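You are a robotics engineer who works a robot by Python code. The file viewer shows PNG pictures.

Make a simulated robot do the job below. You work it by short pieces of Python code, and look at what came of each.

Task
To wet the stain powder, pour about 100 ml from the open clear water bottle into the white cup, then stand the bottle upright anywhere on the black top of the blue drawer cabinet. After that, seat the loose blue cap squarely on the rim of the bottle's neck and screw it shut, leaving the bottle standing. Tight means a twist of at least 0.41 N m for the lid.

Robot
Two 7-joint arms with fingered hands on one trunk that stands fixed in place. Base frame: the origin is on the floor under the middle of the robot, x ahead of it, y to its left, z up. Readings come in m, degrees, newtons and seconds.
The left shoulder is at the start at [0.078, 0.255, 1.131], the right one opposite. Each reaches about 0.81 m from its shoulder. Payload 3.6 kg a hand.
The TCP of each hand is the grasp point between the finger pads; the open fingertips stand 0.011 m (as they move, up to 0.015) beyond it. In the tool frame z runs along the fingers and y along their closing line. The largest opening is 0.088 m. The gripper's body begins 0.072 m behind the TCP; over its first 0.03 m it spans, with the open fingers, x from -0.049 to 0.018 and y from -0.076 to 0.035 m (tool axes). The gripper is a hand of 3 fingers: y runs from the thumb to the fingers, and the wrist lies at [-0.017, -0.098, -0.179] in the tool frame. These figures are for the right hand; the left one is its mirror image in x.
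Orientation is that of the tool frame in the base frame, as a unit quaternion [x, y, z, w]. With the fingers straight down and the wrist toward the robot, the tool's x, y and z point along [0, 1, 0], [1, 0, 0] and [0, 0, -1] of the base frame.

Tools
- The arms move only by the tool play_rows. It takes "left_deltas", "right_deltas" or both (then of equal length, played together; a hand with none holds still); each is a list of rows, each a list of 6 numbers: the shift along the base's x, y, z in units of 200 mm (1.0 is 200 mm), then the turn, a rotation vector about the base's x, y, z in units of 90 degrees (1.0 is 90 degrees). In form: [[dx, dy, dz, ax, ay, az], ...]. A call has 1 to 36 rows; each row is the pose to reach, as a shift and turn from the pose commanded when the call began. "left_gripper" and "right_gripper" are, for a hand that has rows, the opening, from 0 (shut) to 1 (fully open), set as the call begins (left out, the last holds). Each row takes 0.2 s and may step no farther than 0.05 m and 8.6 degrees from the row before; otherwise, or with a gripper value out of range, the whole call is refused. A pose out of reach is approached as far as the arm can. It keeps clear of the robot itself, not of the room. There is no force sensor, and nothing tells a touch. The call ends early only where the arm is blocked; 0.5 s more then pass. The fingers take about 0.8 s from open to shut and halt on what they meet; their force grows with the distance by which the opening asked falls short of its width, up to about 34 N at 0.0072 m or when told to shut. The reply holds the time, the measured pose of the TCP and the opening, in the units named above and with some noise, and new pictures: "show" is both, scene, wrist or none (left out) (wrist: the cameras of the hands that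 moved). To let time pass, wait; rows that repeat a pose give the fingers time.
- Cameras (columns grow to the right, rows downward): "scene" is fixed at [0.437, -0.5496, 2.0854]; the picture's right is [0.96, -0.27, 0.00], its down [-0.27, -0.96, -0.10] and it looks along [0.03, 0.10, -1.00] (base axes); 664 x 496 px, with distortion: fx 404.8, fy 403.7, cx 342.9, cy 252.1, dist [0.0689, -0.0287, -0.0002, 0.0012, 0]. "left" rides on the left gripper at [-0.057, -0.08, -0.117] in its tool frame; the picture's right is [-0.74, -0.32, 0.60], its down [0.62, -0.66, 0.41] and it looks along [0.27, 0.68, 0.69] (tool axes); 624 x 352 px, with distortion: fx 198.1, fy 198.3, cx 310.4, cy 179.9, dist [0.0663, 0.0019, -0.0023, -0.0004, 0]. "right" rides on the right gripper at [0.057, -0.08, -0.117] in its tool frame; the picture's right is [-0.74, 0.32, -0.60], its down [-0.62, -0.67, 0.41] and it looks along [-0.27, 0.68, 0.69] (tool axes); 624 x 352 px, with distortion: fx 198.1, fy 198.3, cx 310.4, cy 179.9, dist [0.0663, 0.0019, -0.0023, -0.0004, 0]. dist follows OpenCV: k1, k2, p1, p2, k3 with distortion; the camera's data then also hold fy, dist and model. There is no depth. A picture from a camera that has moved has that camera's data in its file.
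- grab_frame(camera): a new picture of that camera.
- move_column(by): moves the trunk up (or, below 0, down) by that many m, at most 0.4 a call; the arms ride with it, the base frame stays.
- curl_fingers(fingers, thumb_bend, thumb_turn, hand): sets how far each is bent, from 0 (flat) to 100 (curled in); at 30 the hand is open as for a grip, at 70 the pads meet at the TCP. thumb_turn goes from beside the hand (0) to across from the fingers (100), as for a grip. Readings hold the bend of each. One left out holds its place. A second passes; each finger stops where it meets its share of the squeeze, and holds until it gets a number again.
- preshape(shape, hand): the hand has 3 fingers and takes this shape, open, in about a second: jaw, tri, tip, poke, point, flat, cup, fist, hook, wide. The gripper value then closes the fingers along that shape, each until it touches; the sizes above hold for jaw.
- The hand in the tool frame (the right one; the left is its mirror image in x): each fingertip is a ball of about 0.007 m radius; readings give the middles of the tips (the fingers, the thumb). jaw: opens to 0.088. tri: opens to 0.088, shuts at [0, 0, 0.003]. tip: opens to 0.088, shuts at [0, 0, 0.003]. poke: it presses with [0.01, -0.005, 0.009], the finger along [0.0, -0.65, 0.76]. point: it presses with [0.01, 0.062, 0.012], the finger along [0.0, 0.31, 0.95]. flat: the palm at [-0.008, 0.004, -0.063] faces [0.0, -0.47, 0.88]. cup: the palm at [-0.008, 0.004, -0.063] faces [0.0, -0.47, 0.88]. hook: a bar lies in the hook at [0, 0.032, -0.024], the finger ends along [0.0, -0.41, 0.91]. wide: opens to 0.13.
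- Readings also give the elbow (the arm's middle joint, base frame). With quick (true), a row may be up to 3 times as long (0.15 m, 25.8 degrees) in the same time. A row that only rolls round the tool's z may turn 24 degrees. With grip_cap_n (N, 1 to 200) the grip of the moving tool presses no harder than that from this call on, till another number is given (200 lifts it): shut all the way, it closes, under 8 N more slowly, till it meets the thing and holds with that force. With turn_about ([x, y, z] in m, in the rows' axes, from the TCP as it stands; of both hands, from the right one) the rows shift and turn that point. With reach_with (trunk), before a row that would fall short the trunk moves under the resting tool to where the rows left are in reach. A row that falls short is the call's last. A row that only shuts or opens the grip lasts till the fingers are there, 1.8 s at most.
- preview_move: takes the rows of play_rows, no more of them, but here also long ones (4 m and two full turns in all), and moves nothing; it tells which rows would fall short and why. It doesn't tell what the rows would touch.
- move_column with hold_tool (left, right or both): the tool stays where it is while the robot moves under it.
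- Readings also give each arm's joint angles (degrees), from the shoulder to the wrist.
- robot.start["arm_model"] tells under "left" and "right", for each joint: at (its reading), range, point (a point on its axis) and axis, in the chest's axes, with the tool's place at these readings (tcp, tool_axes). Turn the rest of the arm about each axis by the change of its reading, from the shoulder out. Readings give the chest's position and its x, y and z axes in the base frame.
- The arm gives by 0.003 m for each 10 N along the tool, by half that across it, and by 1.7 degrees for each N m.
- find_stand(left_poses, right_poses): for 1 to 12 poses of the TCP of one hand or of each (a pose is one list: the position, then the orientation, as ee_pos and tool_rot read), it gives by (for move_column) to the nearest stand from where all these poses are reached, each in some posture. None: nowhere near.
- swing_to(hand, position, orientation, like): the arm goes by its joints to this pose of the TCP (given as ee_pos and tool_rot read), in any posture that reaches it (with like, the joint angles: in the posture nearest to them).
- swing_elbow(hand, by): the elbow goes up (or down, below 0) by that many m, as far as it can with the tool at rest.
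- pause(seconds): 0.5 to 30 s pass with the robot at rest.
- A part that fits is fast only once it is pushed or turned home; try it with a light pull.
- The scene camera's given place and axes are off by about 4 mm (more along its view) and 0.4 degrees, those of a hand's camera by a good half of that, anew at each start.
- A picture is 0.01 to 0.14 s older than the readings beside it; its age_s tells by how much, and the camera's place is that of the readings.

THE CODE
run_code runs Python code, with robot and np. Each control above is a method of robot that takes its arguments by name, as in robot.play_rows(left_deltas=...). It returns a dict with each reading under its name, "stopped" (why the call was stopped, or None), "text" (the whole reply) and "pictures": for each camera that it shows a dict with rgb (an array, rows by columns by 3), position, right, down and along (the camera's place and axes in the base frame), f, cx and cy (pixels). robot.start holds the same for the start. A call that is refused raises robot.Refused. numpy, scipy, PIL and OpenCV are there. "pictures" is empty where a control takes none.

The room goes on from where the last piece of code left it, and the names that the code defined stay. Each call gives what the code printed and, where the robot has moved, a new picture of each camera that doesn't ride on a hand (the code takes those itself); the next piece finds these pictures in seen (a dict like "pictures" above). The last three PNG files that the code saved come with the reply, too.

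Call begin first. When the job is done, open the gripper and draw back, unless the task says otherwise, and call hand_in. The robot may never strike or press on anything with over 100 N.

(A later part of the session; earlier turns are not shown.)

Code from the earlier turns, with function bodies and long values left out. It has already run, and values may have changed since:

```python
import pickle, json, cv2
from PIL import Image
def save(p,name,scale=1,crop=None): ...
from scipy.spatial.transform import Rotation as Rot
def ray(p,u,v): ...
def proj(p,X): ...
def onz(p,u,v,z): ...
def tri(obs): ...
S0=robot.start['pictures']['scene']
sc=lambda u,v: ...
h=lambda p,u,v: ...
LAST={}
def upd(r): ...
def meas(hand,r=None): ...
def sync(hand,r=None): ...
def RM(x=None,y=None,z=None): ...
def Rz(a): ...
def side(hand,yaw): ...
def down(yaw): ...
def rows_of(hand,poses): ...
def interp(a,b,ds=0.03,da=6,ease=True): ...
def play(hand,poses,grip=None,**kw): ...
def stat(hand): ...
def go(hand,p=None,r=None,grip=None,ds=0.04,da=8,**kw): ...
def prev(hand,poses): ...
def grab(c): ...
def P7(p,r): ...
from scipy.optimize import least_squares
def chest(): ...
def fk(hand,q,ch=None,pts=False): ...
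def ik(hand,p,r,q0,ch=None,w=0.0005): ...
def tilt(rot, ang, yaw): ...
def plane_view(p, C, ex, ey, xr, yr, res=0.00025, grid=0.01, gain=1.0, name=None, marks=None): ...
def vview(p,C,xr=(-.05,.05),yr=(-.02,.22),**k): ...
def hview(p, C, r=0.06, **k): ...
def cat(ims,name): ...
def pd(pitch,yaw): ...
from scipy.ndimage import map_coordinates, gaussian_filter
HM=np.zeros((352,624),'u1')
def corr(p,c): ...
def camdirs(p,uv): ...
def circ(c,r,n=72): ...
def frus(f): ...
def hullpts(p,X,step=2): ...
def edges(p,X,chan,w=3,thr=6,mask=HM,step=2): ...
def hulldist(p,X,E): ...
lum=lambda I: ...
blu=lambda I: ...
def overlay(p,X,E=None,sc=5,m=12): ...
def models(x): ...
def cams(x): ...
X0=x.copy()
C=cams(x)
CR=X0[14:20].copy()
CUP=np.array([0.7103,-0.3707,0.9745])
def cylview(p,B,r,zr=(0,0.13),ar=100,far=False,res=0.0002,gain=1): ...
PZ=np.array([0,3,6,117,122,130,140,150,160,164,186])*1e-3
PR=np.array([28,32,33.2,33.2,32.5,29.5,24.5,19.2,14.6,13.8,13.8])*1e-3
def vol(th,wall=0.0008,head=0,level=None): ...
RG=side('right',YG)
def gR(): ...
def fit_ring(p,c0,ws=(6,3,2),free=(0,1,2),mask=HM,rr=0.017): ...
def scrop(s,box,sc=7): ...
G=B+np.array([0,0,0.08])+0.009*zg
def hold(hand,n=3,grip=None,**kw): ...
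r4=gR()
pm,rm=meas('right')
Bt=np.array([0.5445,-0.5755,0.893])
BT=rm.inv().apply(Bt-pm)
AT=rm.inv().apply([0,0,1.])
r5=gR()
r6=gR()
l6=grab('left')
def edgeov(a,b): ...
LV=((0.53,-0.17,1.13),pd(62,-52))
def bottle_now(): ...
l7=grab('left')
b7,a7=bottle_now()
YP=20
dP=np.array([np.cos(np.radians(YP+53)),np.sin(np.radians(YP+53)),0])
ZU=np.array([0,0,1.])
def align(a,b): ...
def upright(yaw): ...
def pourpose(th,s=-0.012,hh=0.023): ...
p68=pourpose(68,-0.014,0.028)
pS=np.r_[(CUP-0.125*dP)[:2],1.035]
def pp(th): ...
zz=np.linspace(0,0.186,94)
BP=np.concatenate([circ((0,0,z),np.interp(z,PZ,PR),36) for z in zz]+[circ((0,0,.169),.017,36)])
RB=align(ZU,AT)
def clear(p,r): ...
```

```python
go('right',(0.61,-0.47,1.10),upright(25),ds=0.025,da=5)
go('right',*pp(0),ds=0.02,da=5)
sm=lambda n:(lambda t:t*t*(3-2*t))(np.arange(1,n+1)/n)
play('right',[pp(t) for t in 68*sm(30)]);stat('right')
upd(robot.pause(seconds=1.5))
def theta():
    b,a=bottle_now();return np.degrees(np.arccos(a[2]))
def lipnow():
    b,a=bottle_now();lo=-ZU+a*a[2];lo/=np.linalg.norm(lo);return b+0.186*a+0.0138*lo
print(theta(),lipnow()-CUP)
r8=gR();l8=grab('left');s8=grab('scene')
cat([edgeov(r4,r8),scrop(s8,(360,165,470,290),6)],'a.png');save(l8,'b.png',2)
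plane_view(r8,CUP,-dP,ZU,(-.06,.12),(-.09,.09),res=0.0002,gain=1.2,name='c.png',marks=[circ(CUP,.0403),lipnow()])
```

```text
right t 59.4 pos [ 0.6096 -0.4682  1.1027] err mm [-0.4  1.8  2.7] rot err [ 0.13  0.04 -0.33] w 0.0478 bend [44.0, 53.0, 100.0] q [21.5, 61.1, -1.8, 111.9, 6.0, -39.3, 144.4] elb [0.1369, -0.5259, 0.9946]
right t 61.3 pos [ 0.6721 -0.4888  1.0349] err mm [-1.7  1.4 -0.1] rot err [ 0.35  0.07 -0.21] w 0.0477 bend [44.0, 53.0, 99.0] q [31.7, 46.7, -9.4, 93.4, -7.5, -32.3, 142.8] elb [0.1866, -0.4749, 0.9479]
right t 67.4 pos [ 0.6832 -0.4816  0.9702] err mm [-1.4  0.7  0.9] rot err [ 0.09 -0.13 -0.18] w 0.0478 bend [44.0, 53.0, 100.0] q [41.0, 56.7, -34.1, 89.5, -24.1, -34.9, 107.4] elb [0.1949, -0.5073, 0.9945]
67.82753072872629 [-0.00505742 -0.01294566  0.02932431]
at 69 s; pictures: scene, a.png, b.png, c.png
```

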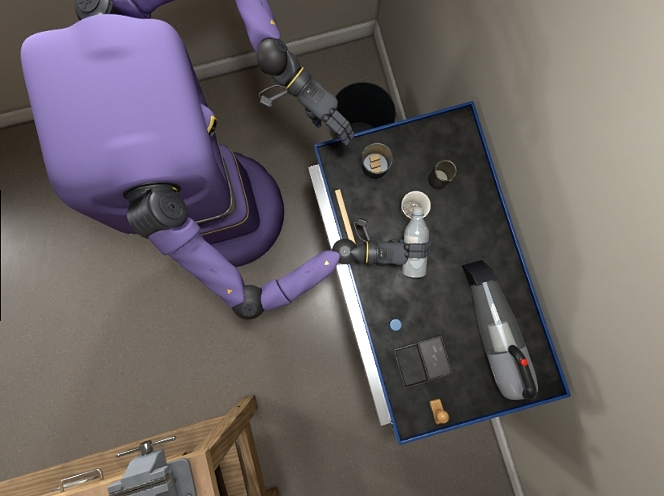

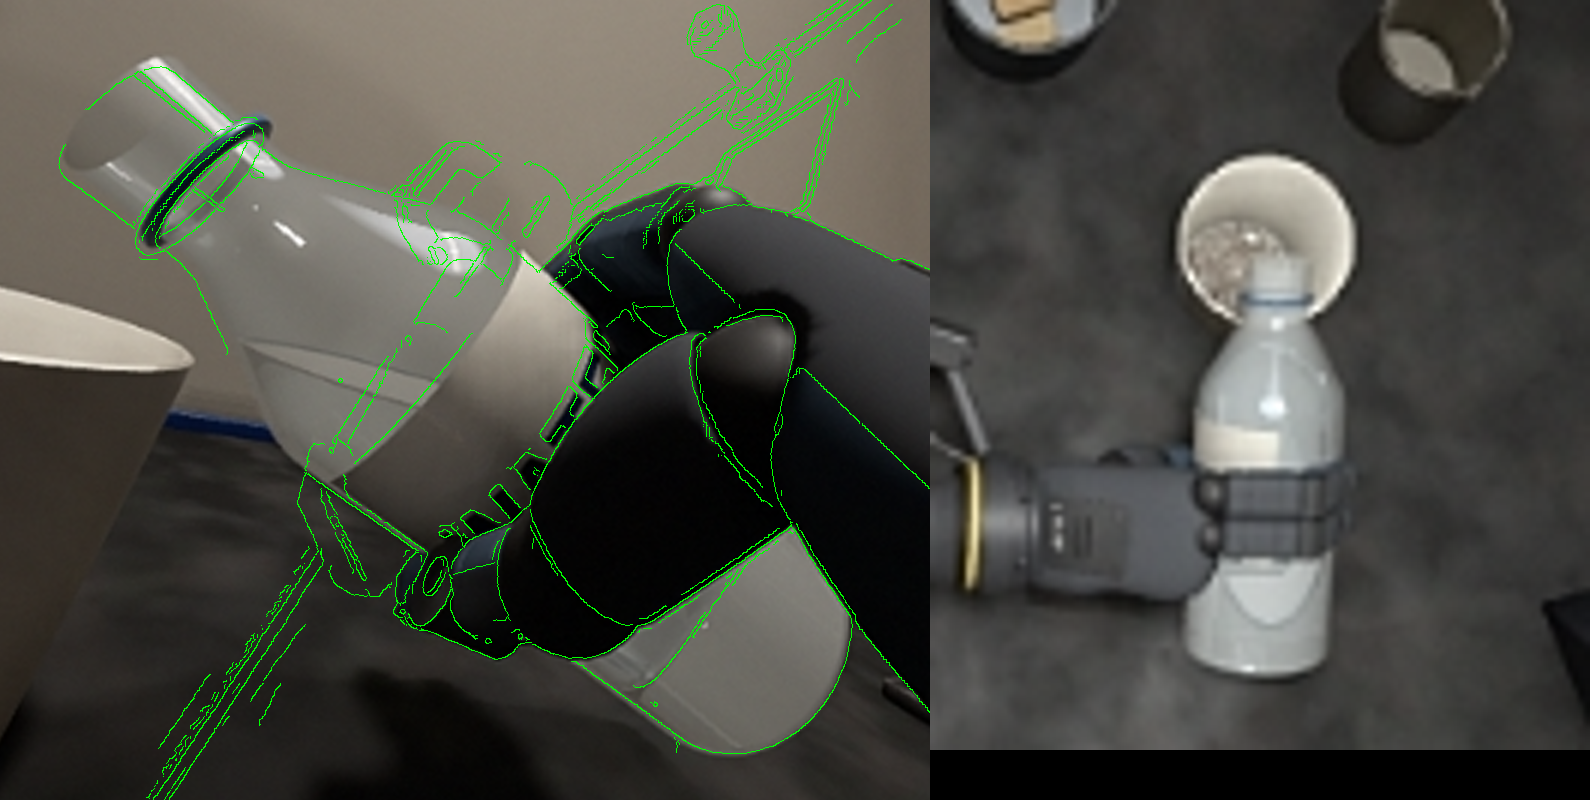

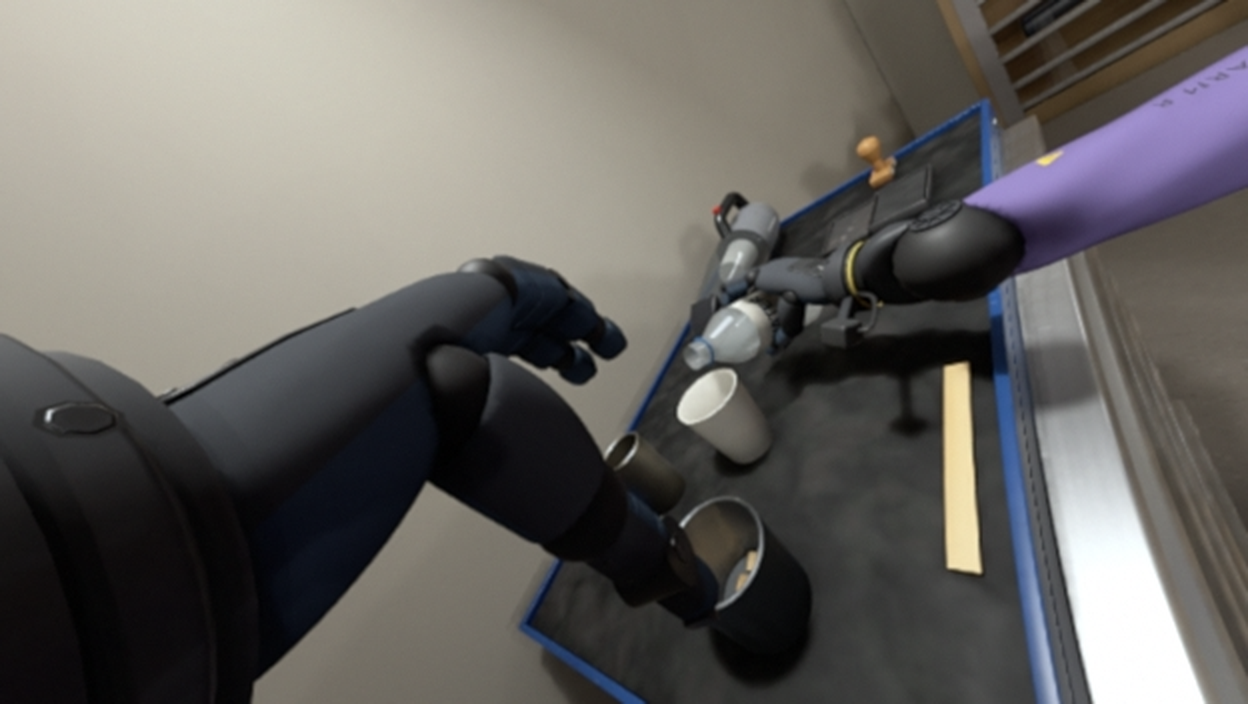

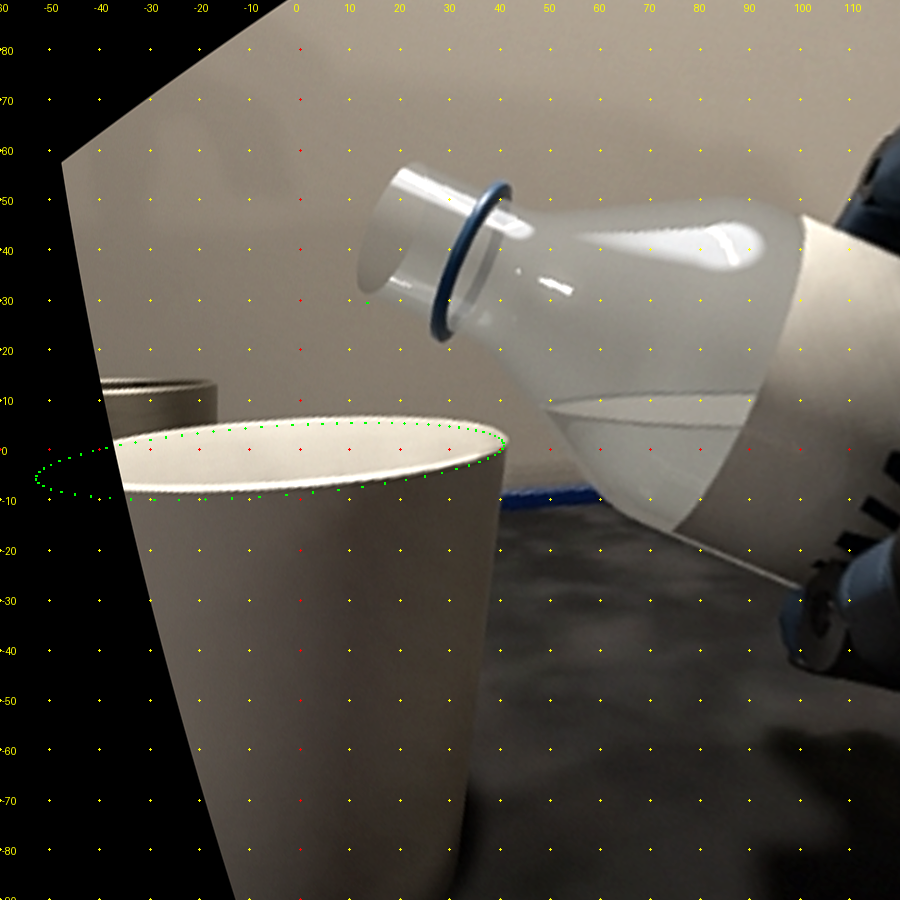

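```python
print(vol(67,head=-0.024))
def pp(th):
    if th>=68:
        k=min(1,(th-68)/10);return pourpose(th,-0.014+0.005*k,0.028-0.007*k)
    k=th/68;return pS+(p68[0]-pS)*k**1.5,tilt(upright(YP),th,YP)
print([clear(*pp(t)) for t in(70,74,78,85)])
play('right',[pp(t) for t in 68+8*sm(10)]);upd(robot.pause(seconds=1))
F=[]
def snap():
    r=robot.grab_frame(camera='right');
    if 'right_ee_pos' in r: upd(r)
    F.append((r.get('time'),theta(),corr(r['pictures']['right'],CR)))
snap()
play('right',[pp(t) for t in 76+9*sm(10)]);t0=LAST['time']
for i in range(5): snap()
play('right',[pp(t) for t in 85-13*sm(6)]);snap()
upd(robot.pause(seconds=1.5));snap()
print(t0,[(a,round(b,2)) for a,b,c in F])
def pv(p): return plane_view(p,CUP,-dP,ZU,(-.02,.095),(-.025,.065),res=0.00025,gain=1.2)
def grid(ims,n,name):
    w,hh=ims[0].size;I=Image.new('RGB',(w*n,hh*((len(ims)+n-1)//n)))
    for i,m in enumerate(ims): I.paste(m,(w*(i%n),hh*(i//n)))
    I.save(name)
grid([pv(c) for a,b,c in F],4,'a.png')
s9=grab('scene');scrop(s9,(360,165,470,290),7).save('b.png')
```

```text
293.97366653272843
[(np.float64(0.0096), np.float64(0.028)), (np.float64(0.0089), np.float64(0.037)), (np.float64(0.0081), np.float64(0.046)), (np.float64(0.0127), np.float64(0.068))]
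75.1 [(None, np.float64(75.74)), (None, np.float64(84.81)), (None, np.float64(84.81)), (None, np.float64(84.81)), (None, np.float64(84.81)), (None, np.float64(84.81)), (None, np.float64(71.75)), (None, np.float64(71.81))]
at 82 s; pictures: scene, a.png, b.png
```

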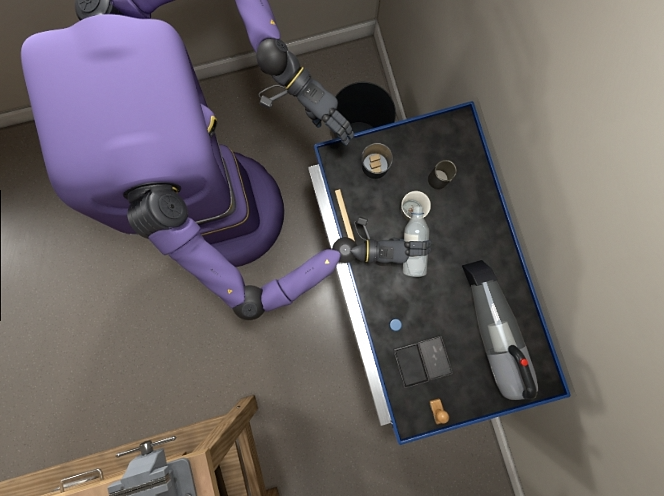

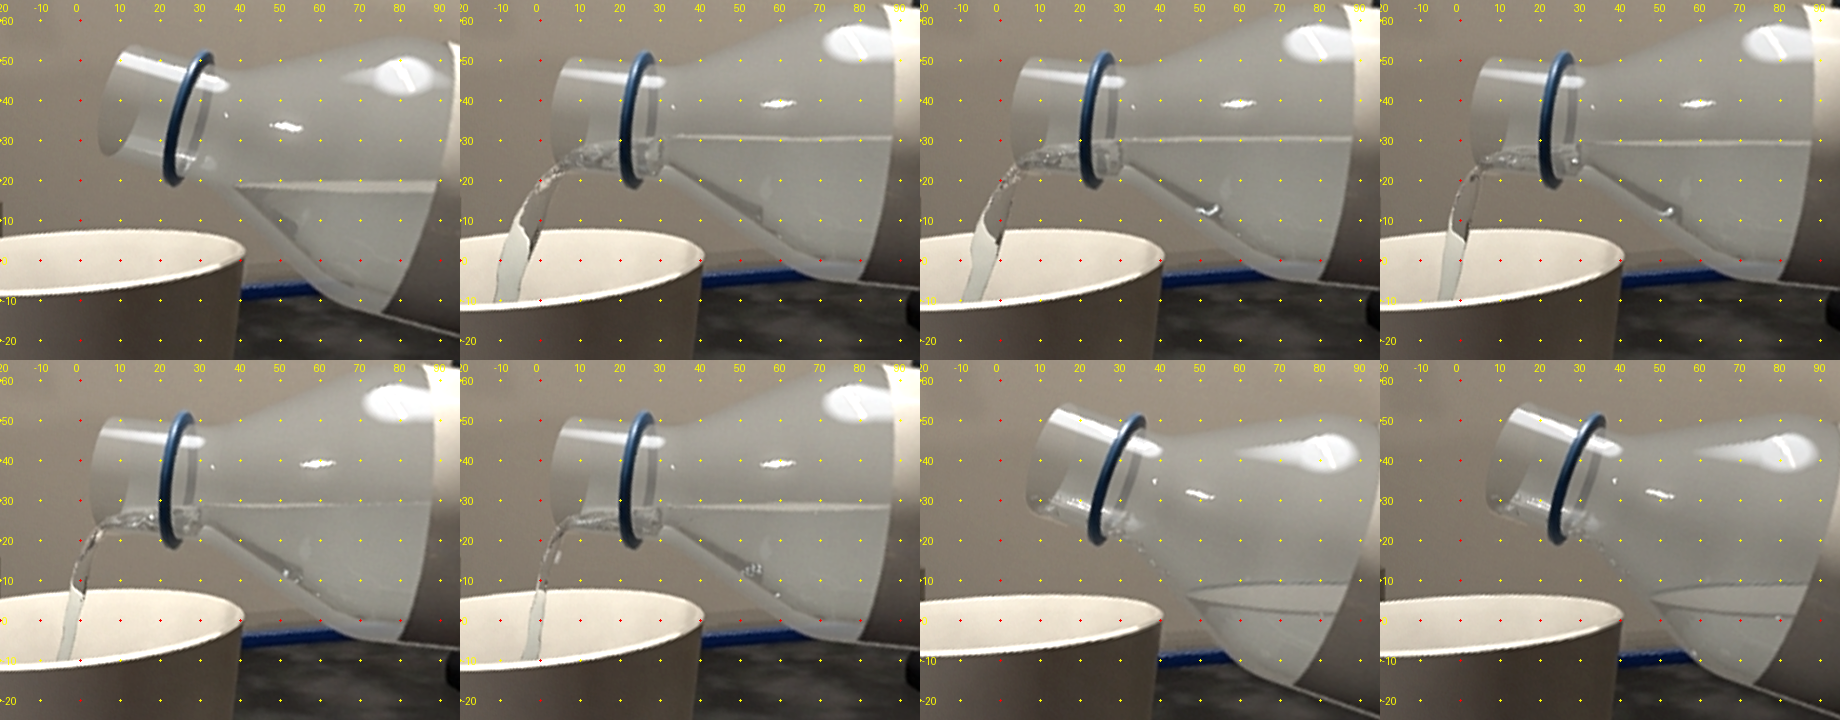

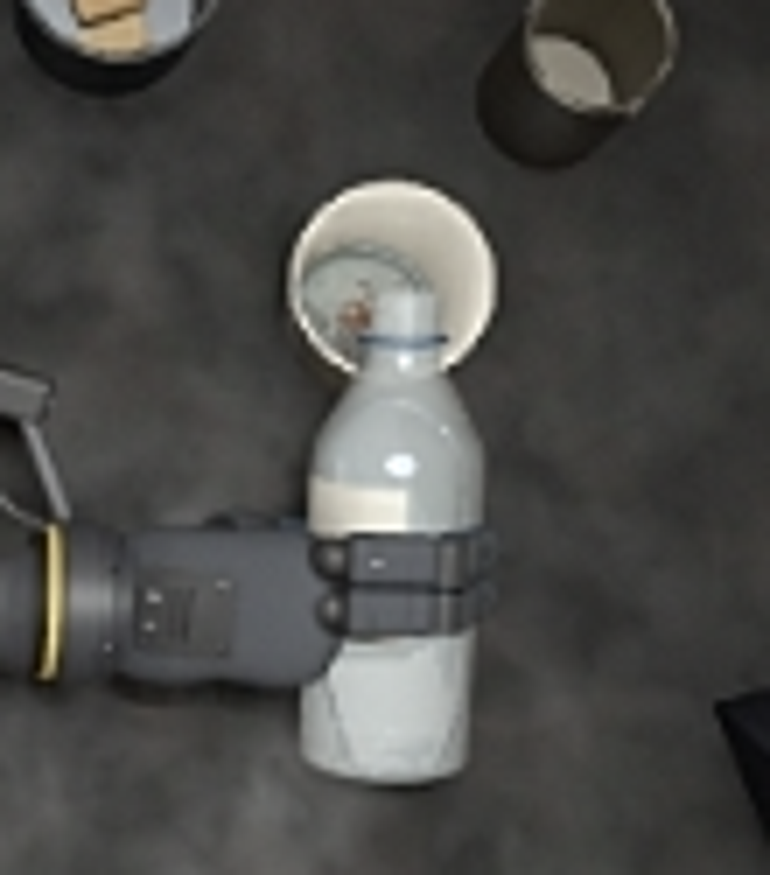

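```python
print(vol(71,head=-0.0228),vol(75,head=-0.008),vol(84.3,head=0.004))
def to_gauge(th0):
    play('right',[pp(t) for t in th0*(1-sm(24))])
    go('right',(0.61,-0.47,1.10),upright(25),ds=0.025,da=5)
    go('right',(0.53,-0.34,1.13),upright(40),ds=0.025,da=5)
    upd(robot.pause(seconds=3))
    l=grab('left');b,a=bottle_now();print(b,a);return l,b
l10,b10=to_gauge(72)
cat([vview(l10,b10,gain=1.0,yr=(-.03,.21)),cylview(l10,b10,0.0324,ar=80,gain=.8),cylview(l10,b10,0.0324,ar=80,far=True,gain=.8)],'a.png')
s10=grab('scene');cat([scrop(S0,(390,180,445,235),12),scrop(s10,(390,180,445,235),12)],'b.png')
```

```text
244.4811483469962 304.42421805136036 252.80398205967046
right t 88.5 pos [ 0.6099 -0.4678  1.1024] err mm [-0.1  2.2  2.4] rot err [ 0.14  0.38 -0.09] w 0.0467 bend [46.0, 54.0, 100.0] q [21.4, 62.2, -2.2, 112.1, 5.8, -39.3, 146.0] elb [0.1393, -0.5321, 1.0]
right t 90.8 pos [ 0.5286 -0.3395  1.1323] err mm [-1.4  0.5  2.3] rot err [0.24 0.12 0.1 ] w 0.0466 bend [46.0, 54.0, 99.0] q [11.3, 64.4, 6.0, 136.3, 14.2, -45.7, 144.6] elb [0.1112, -0.5382, 1.0044]
[ 0.52085569 -0.3468559   1.05148648] [ 0.00216076 -0.00413555  0.99998911]
at 94 s; pictures: scene, a.png, b.png
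```

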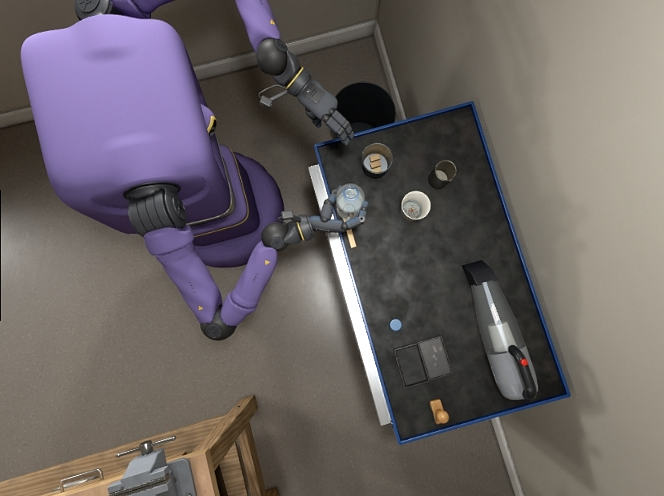

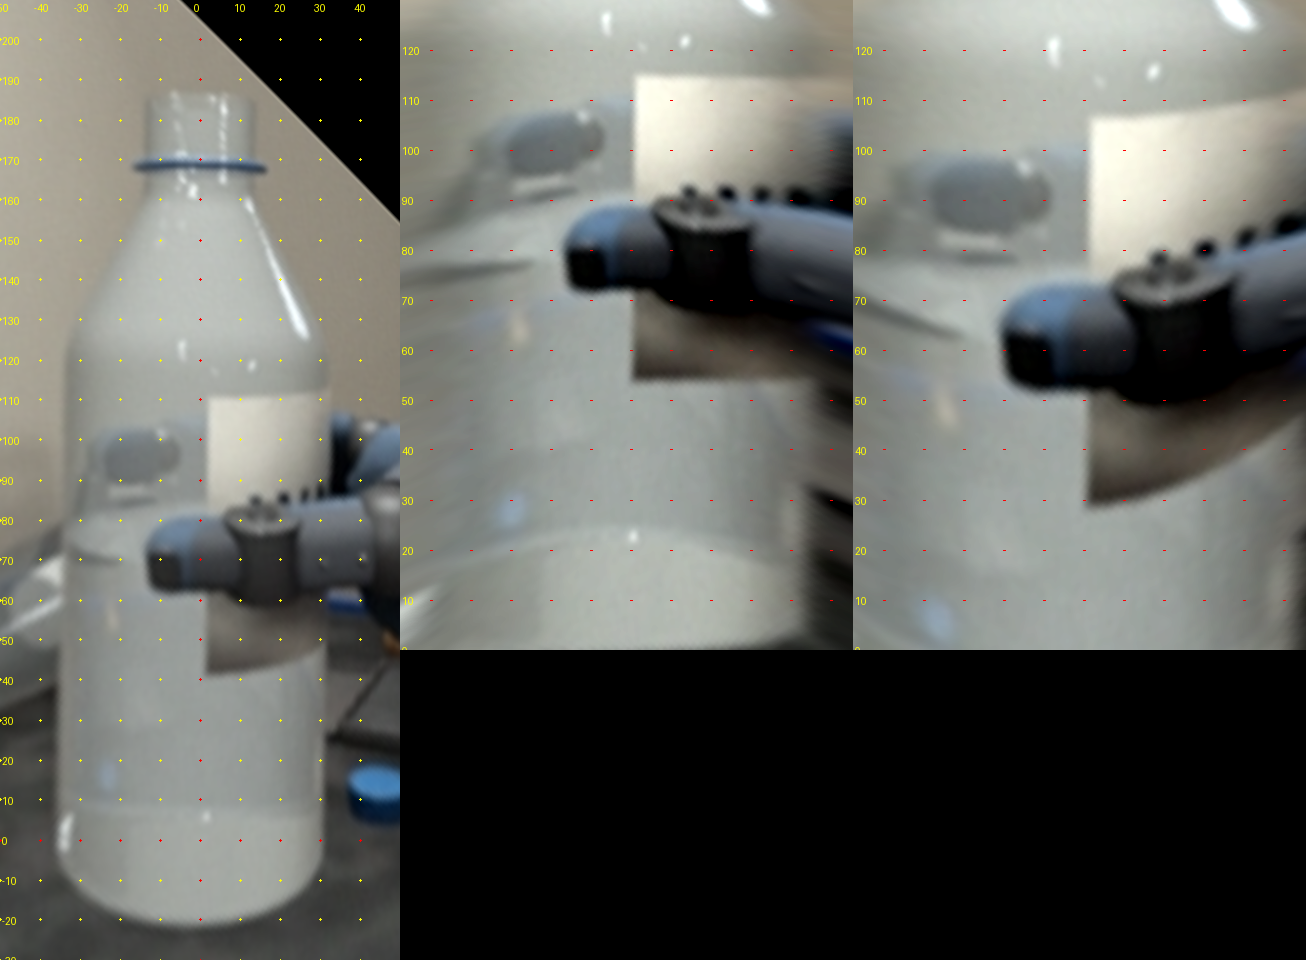

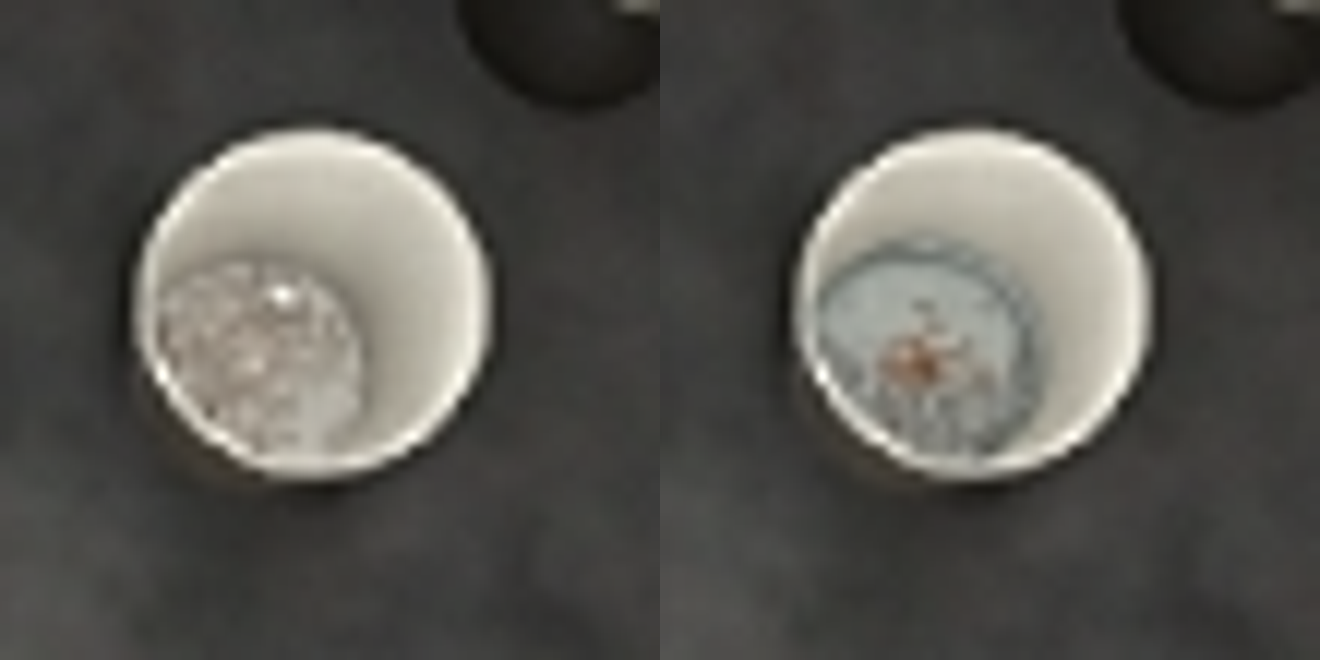

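```python
go('right',(0.61,-0.47,1.10),upright(25),ds=0.025,da=5)
go('right',*pp(0),ds=0.02,da=5)
play('right',[pp(t) for t in 70*sm(30)]);upd(robot.pause(seconds=1))
play('right',[pp(t) for t in 70+8.7*sm(10)]);upd(robot.pause(seconds=1))
F1=F;F=[];snap()
cat([pv(F1[0][2]),pv(F[0][2]),edgeov(F1[0][2],F[0][2])],'a.png');print(theta());stat('right')
```

```text
right t 96.2 pos [ 0.6094 -0.4685  1.1   ] err mm [-0.6  1.5  0. ] rot err [ 0.21  0.06 -0.09] w 0.0464 bend [46.0, 54.0, 100.0] q [20.9, 60.2, -0.3, 112.1, 7.1, -39.1, 142.5] elb [0.1378, -0.5253, 0.9896]
right t 98.6 pos [ 0.6732 -0.4884  1.0377] err mm [-0.6  1.8  2.7] rot err [-0.23  0.13 -0.13] w 0.0464 bend [46.0, 54.0, 100.0] q [31.7, 46.1, -8.3, 93.2, -6.3, -31.7, 140.4] elb [0.1915, -0.4743, 0.9505]
78.55029266243966
right t 109.6 pos [ 0.6835 -0.4807  0.9833] err mm [-1.3  1.1  1.8] rot err [0.22 0.2  0.06] w 0.0467 bend [46.0, 54.0, 99.0] q [45.1, 58.9, -38.0, 91.2, -20.2, -37.0, 95.7] elb [0.1998, -0.514, 1.0084]
at 110 s; pictures: scene, a.png
```

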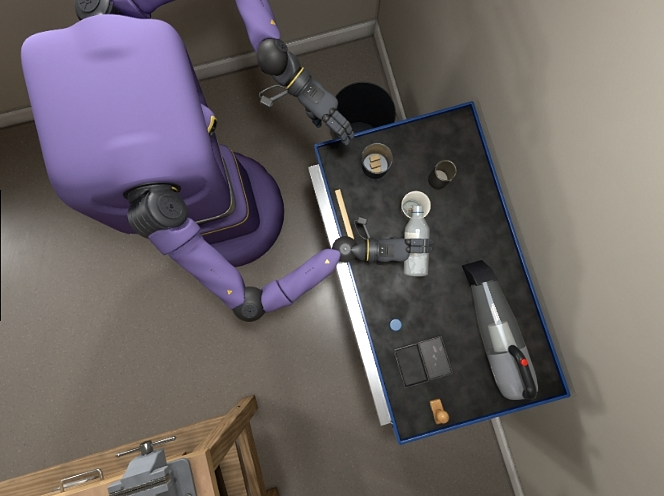

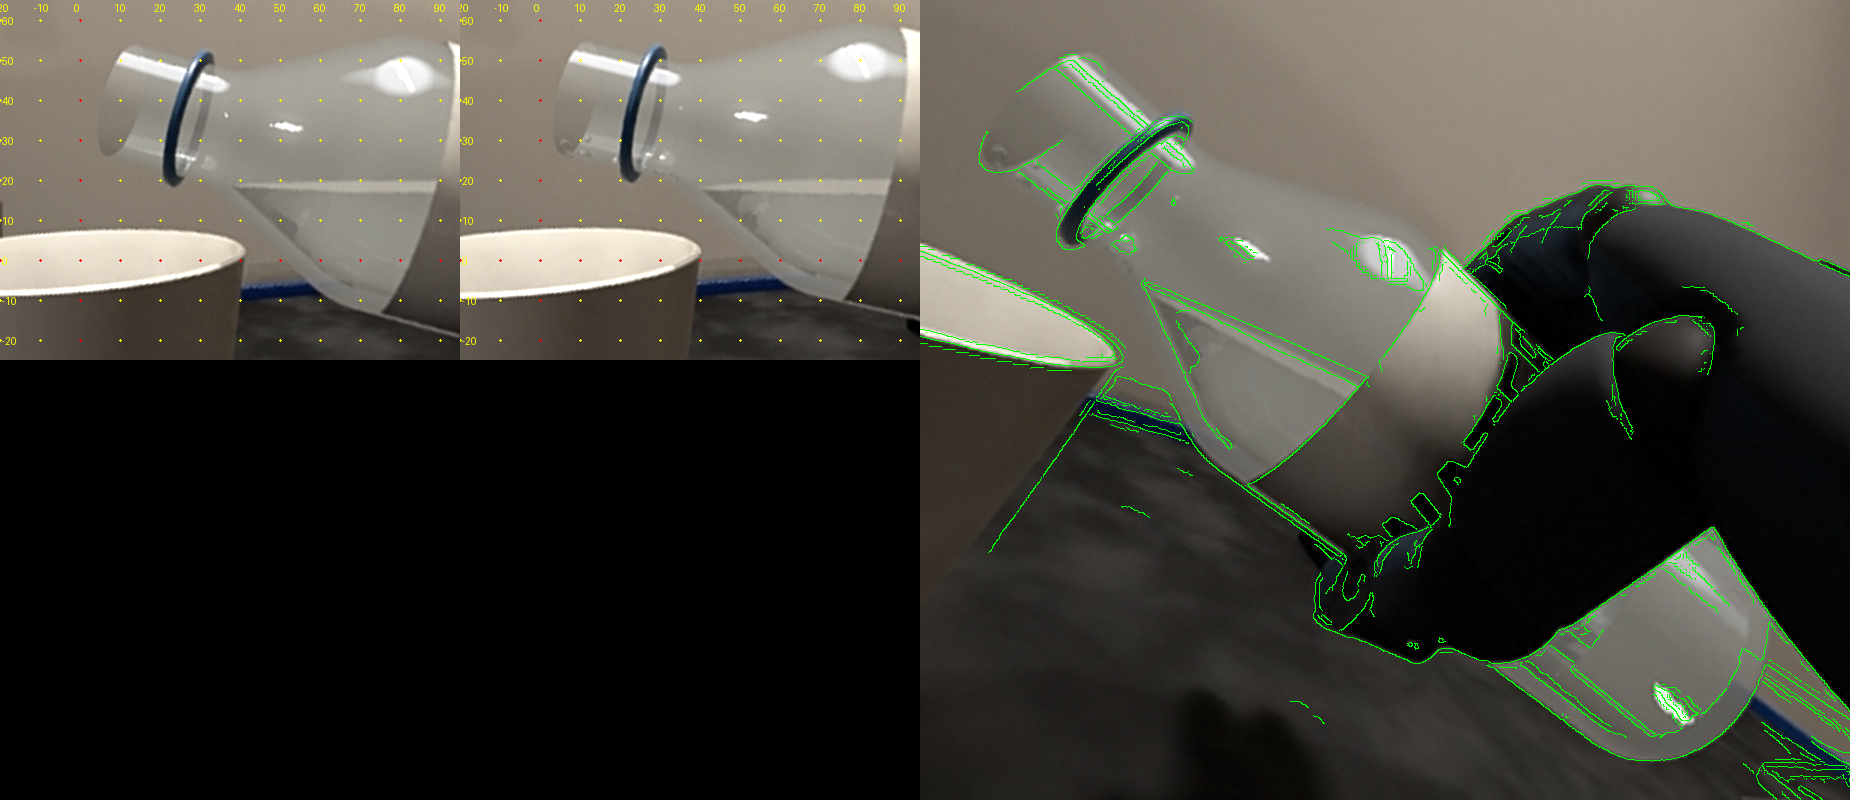

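```python
play('right',[pp(t) for t in 78.7+9.0*sm(10)]);t0=LAST['time']
for i in range(5): snap()
play('right',[pp(t) for t in 87.7-13*sm(6)]);snap()
upd(robot.pause(seconds=2));snap()
print([round(b,2) for a,b,c in F])
grid([pv(c) for a,b,c in F],4,'c.png')
l11,b11=to_gauge(74.7)
cat([vview(l11,b11,gain=1.0,yr=(-.03,.21)),cylview(l11,b11,0.0324,ar=80,gain=.8),cylview(l11,b11,0.0324,ar=80,far=True,gain=.8)],'a.png')
s11=grab('scene');cat([scrop(s10,(390,180,445,235),12),scrop(s11,(390,180,445,235),12)],'b.png')
```

```text
[np.float64(78.55), np.float64(87.43), np.float64(87.43), np.float64(87.43), np.float64(87.43), np.float64(87.43), np.float64(74.59), np.float64(74.59)]
right t 125.6 pos [ 0.6089 -0.4697  1.1019] err mm [-1.1  0.3  1.9] rot err [ 0.13  0.04 -0.17] w 0.0461 bend [46.0, 55.0, 99.0] q [20.9, 59.8, -0.4, 111.8, 6.7, -39.0, 142.5] elb [0.1388, -0.5254, 0.9924]
right t 127.9 pos [ 0.5284 -0.3401  1.1318] err mm [-1.6 -0.1  1.8] rot err [0.26 0.3  0.02] w 0.046 bend [46.0, 55.0, 99.0] q [10.8, 64.8, 6.0, 136.3, 13.9, -45.5, 145.1] elb [0.1071, -0.5398, 1.0076]
[ 0.5204929  -0.34741677  1.05130902] [ 0.00529736 -0.00449432  0.99997587]
at 131 s; pictures: scene, c.png, a.png, b.png
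```

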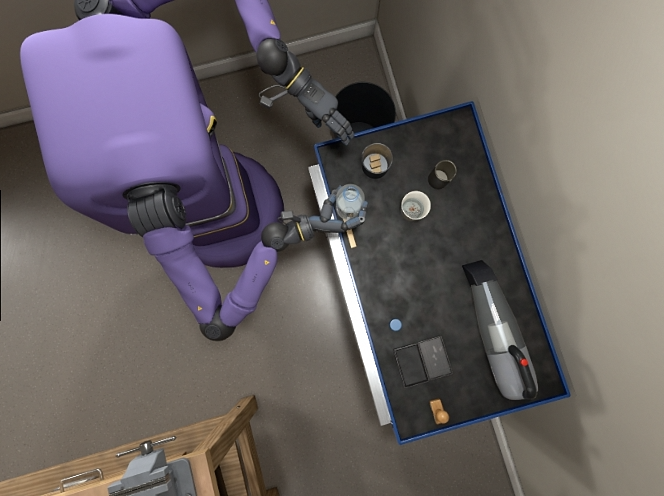

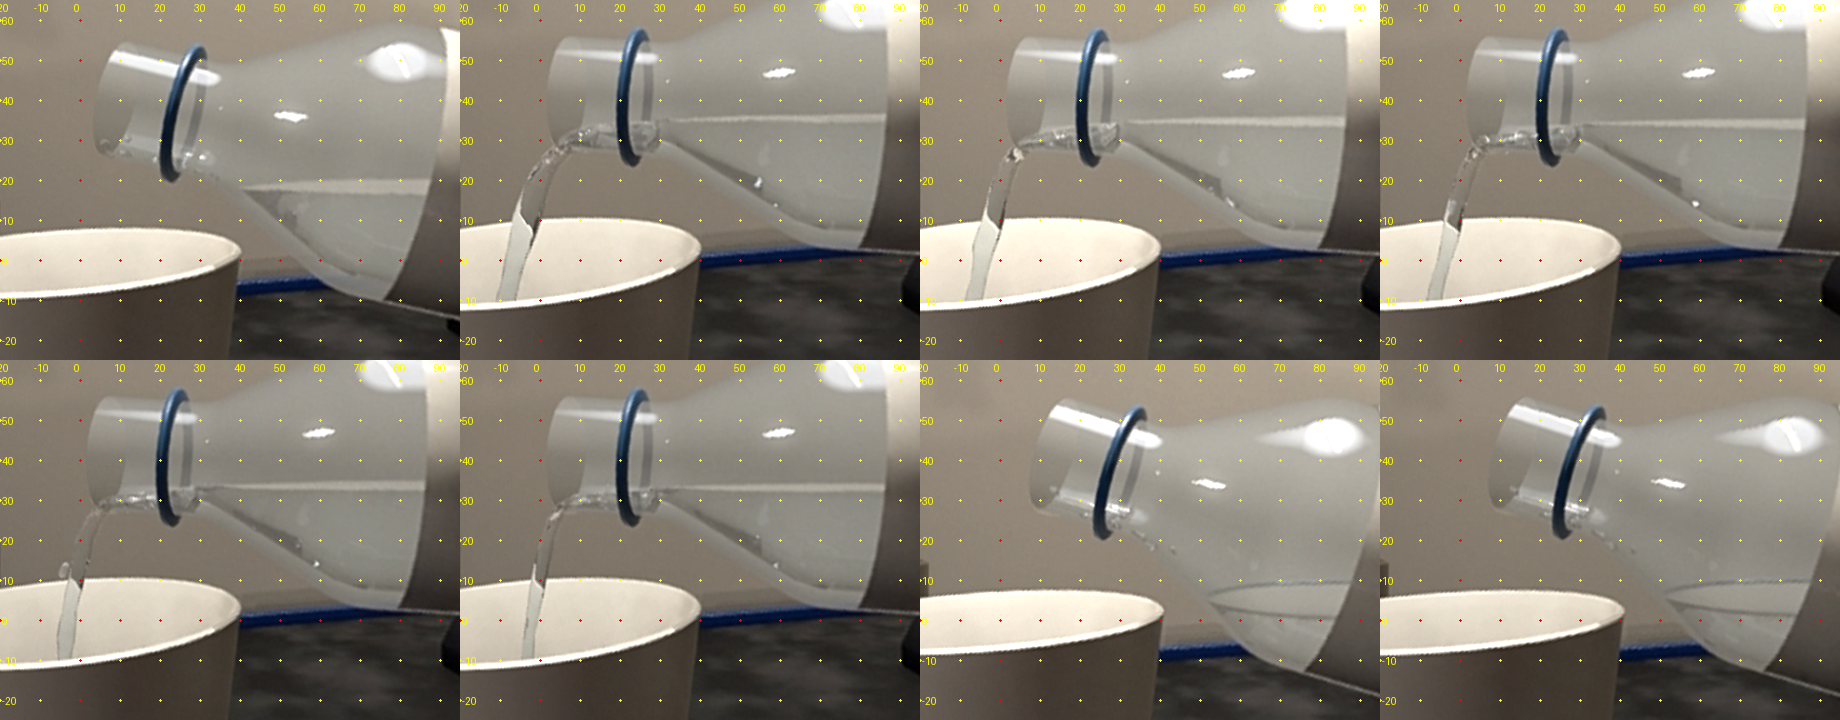

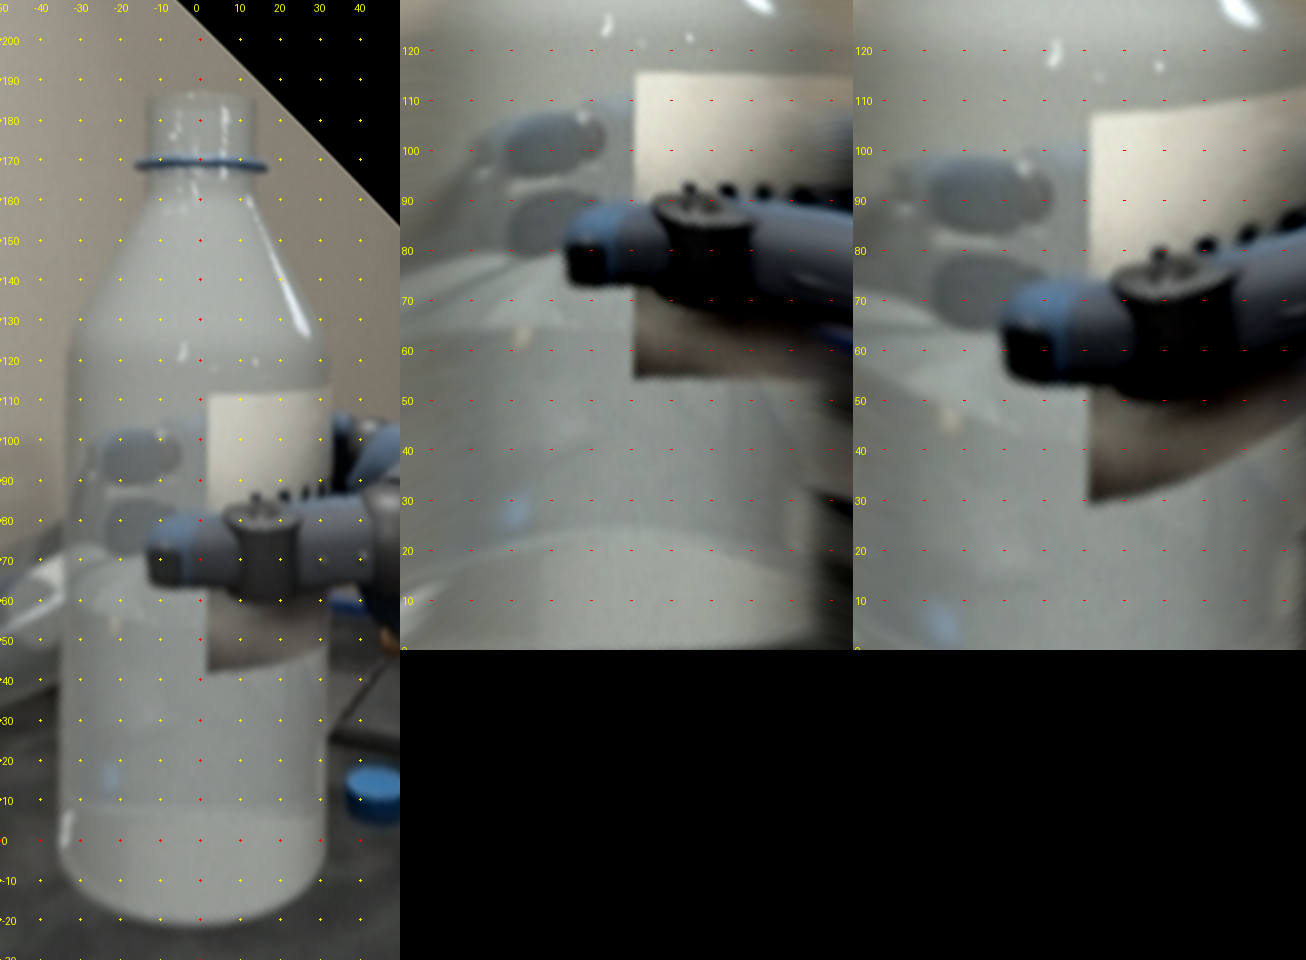

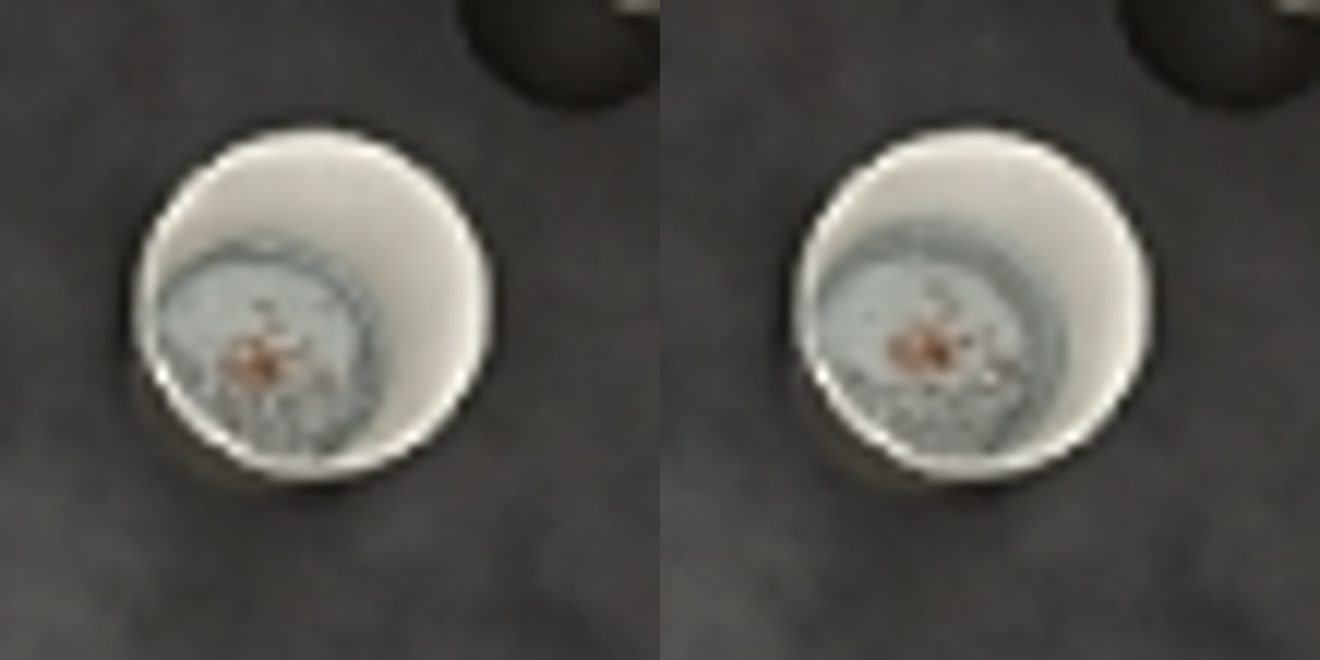

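```python
cat([hview(C[k],np.r_[CUP[:2],z],r=0.045,res=0.0002,gain=1.2) for k,z in(('h',0.897),('i',0.897),('i',0.9745),('g',0.897))],'a.png')
go('right',(0.53,-0.46,1.12),upright(25),ds=0.025,da=5)
LV2=((0.55,-0.17,1.20),pd(92,-45));prev('left',[LV2]);go('left',*LV2);upd(robot.pause(seconds=1))
l12=grab('left');save(l12,'b.png',2)
```

```text
right t 132.9 pos [ 0.5281 -0.4577  1.1215] err mm [-1.9  2.3  1.5] rot err [ 0.25  0.24 -0.17] w 0.0462 bend [46.0, 55.0, 99.0] q [-4.3, 61.0, 24.9, 129.2, 12.0, -44.5, 142.3] elb [0.073, -0.5325, 0.9952]
every row is in reach
left fingertips at the last pose, as now bent (base frame): [[0.577, -0.21, 1.197], [0.591, -0.196, 1.197], [0.512, -0.131, 1.203]]
left t 135.1 pos [ 0.5482 -0.1689  1.2027] err mm [-1.8  1.1  2.7] rot err [-0.39  0.   -0.07] w 0.0878 bend [30.0, 30.0, 97.0] q [126.0, -20.3, -79.4, 31.9, 97.0, -77.0, 11.7] elb [0.3234, 0.1184, 1.2724]
at 136 s; pictures: scene, a.png, b.png
```

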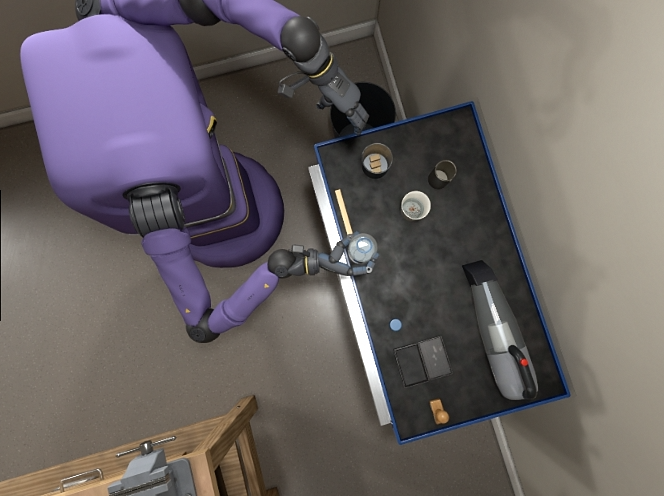

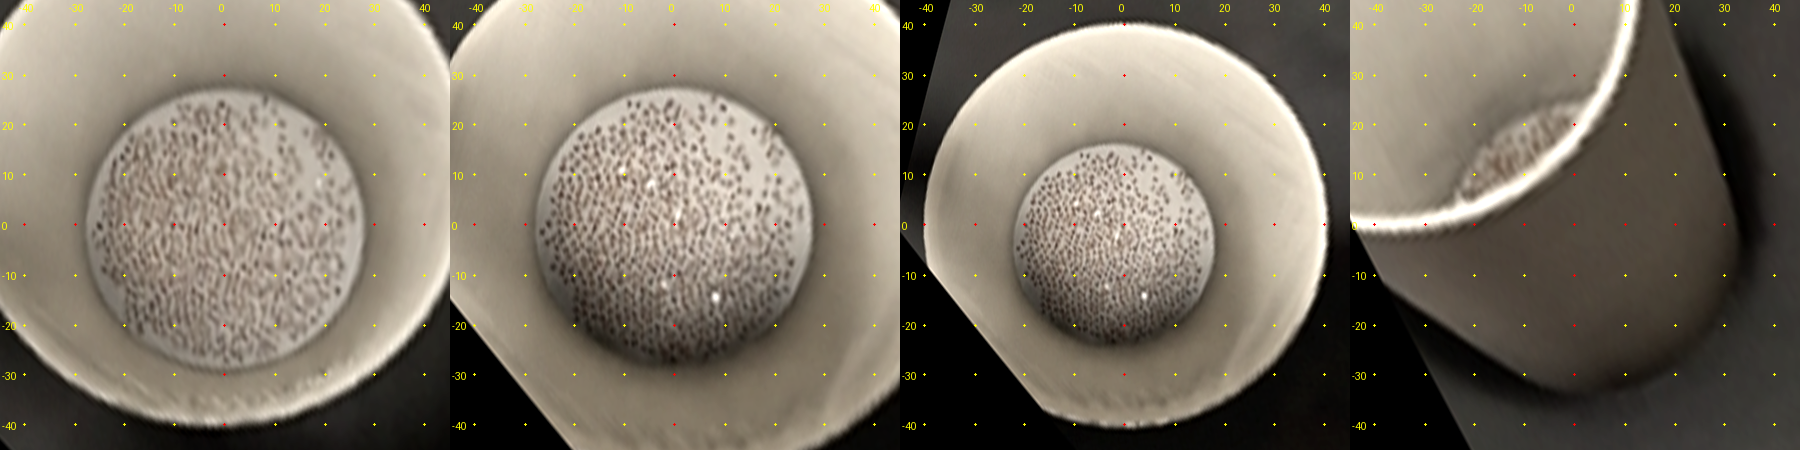

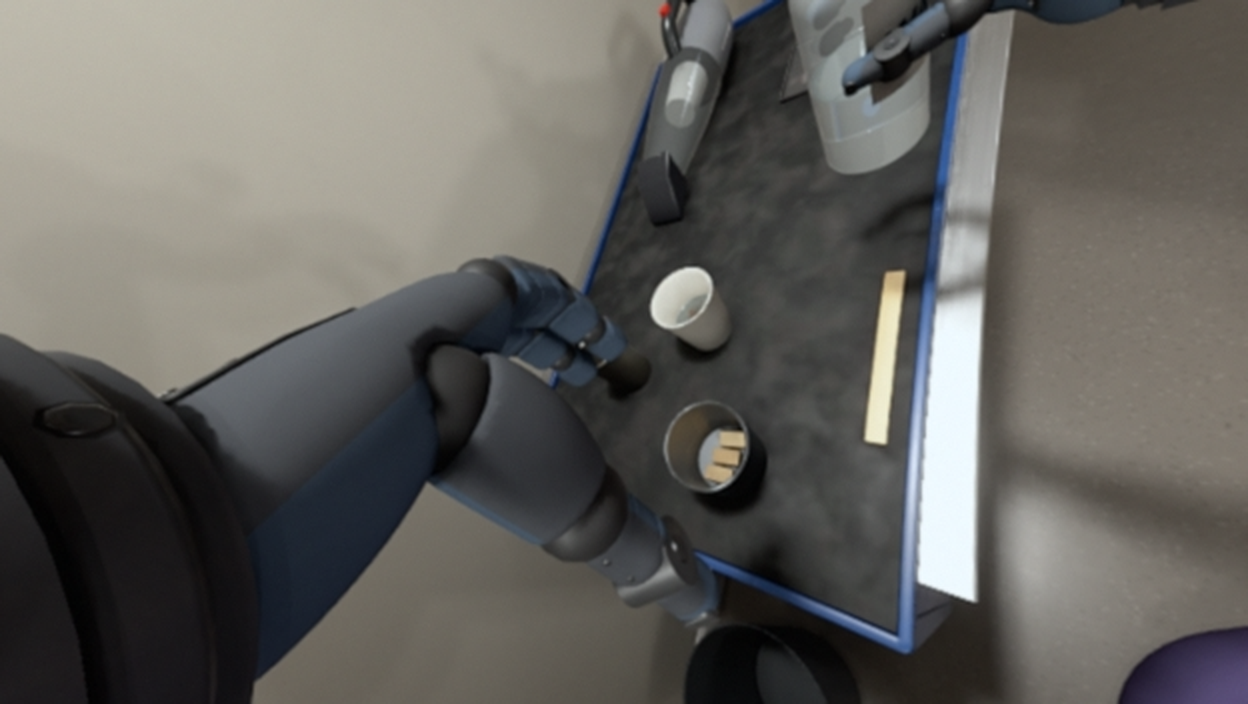

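```python
HML=HM[:,::-1].copy()
def align_cup(p,mask=None):
    c=np.zeros(6);X=frus(X0[:6])
    for w in(6,3,1.5):
        E=edges(corr(p,c),X,lum,w,25,mask,1)
        def f(y):
            d=np.zeros(6);d[3:5]=y;return hulldist(corr(p,d),X,E)/.3
        c[3:5]=least_squares(f,c[3:5],loss='soft_l1',x_scale=.001).x
    return corr(p,c)
rin=lambda z:0.0281+(z-0.896)*(0.0381-0.0281)/(0.9745-0.896)
def wallprof(p,ar=35):
    d=CUP-p['position'];a0=np.arctan2(d[1],d[0]);zs=np.arange(0.888,0.98,0.0005);out=[]
    a=a0+np.radians(np.linspace(-ar,ar,41))
    for z in zs:
        uv=proj(p,np.c_[CUP[0]+rin(z)*np.cos(a),CUP[1]+rin(z)*np.sin(a),z+0*a])
        out.append([map_coordinates(p['rgb'][...,k].astype(float),[uv[:,1],uv[:,0]],order=1).mean() for k in range(3)])
    return zs,np.array(out)
def cupvol(z,z0=0.896):
    zz=np.linspace(z0,z,100);return np.trapezoid(np.pi*rin(zz)**2,zz)*1e6
import matplotlib;matplotlib.use('Agg');import matplotlib.pyplot as plt
fig,ax=plt.subplots(figsize=(12,6))
for n,p in(('s0',align_cup(S0)),('s10',align_cup(s10)),('s11',align_cup(s11)),('l12',align_cup(l12)),('g',C['g'])):
    zs,o=wallprof(p);ax.plot(zs,o[:,0],label=n)
ax.legend();ax.set_xticks(np.arange(0.89,0.98,0.005));ax.grid();fig.savefig('a.png')
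print([(z,round(cupvol(z))) for z in(0.914,0.92,0.926,0.928,0.93,0.932,0.934)])
```

```text
Traceback (most recent call last):
  File "code28", line 21, in <module>
    import matplotlib;matplotlib.use('Agg');import matplotlib.pyplot as plt
    ^^^^^^^^^^^^^^^^^
ModuleNotFoundError: No module named 'matplotlib'
at 136 s; pictures: none, as the robot has not moved
```

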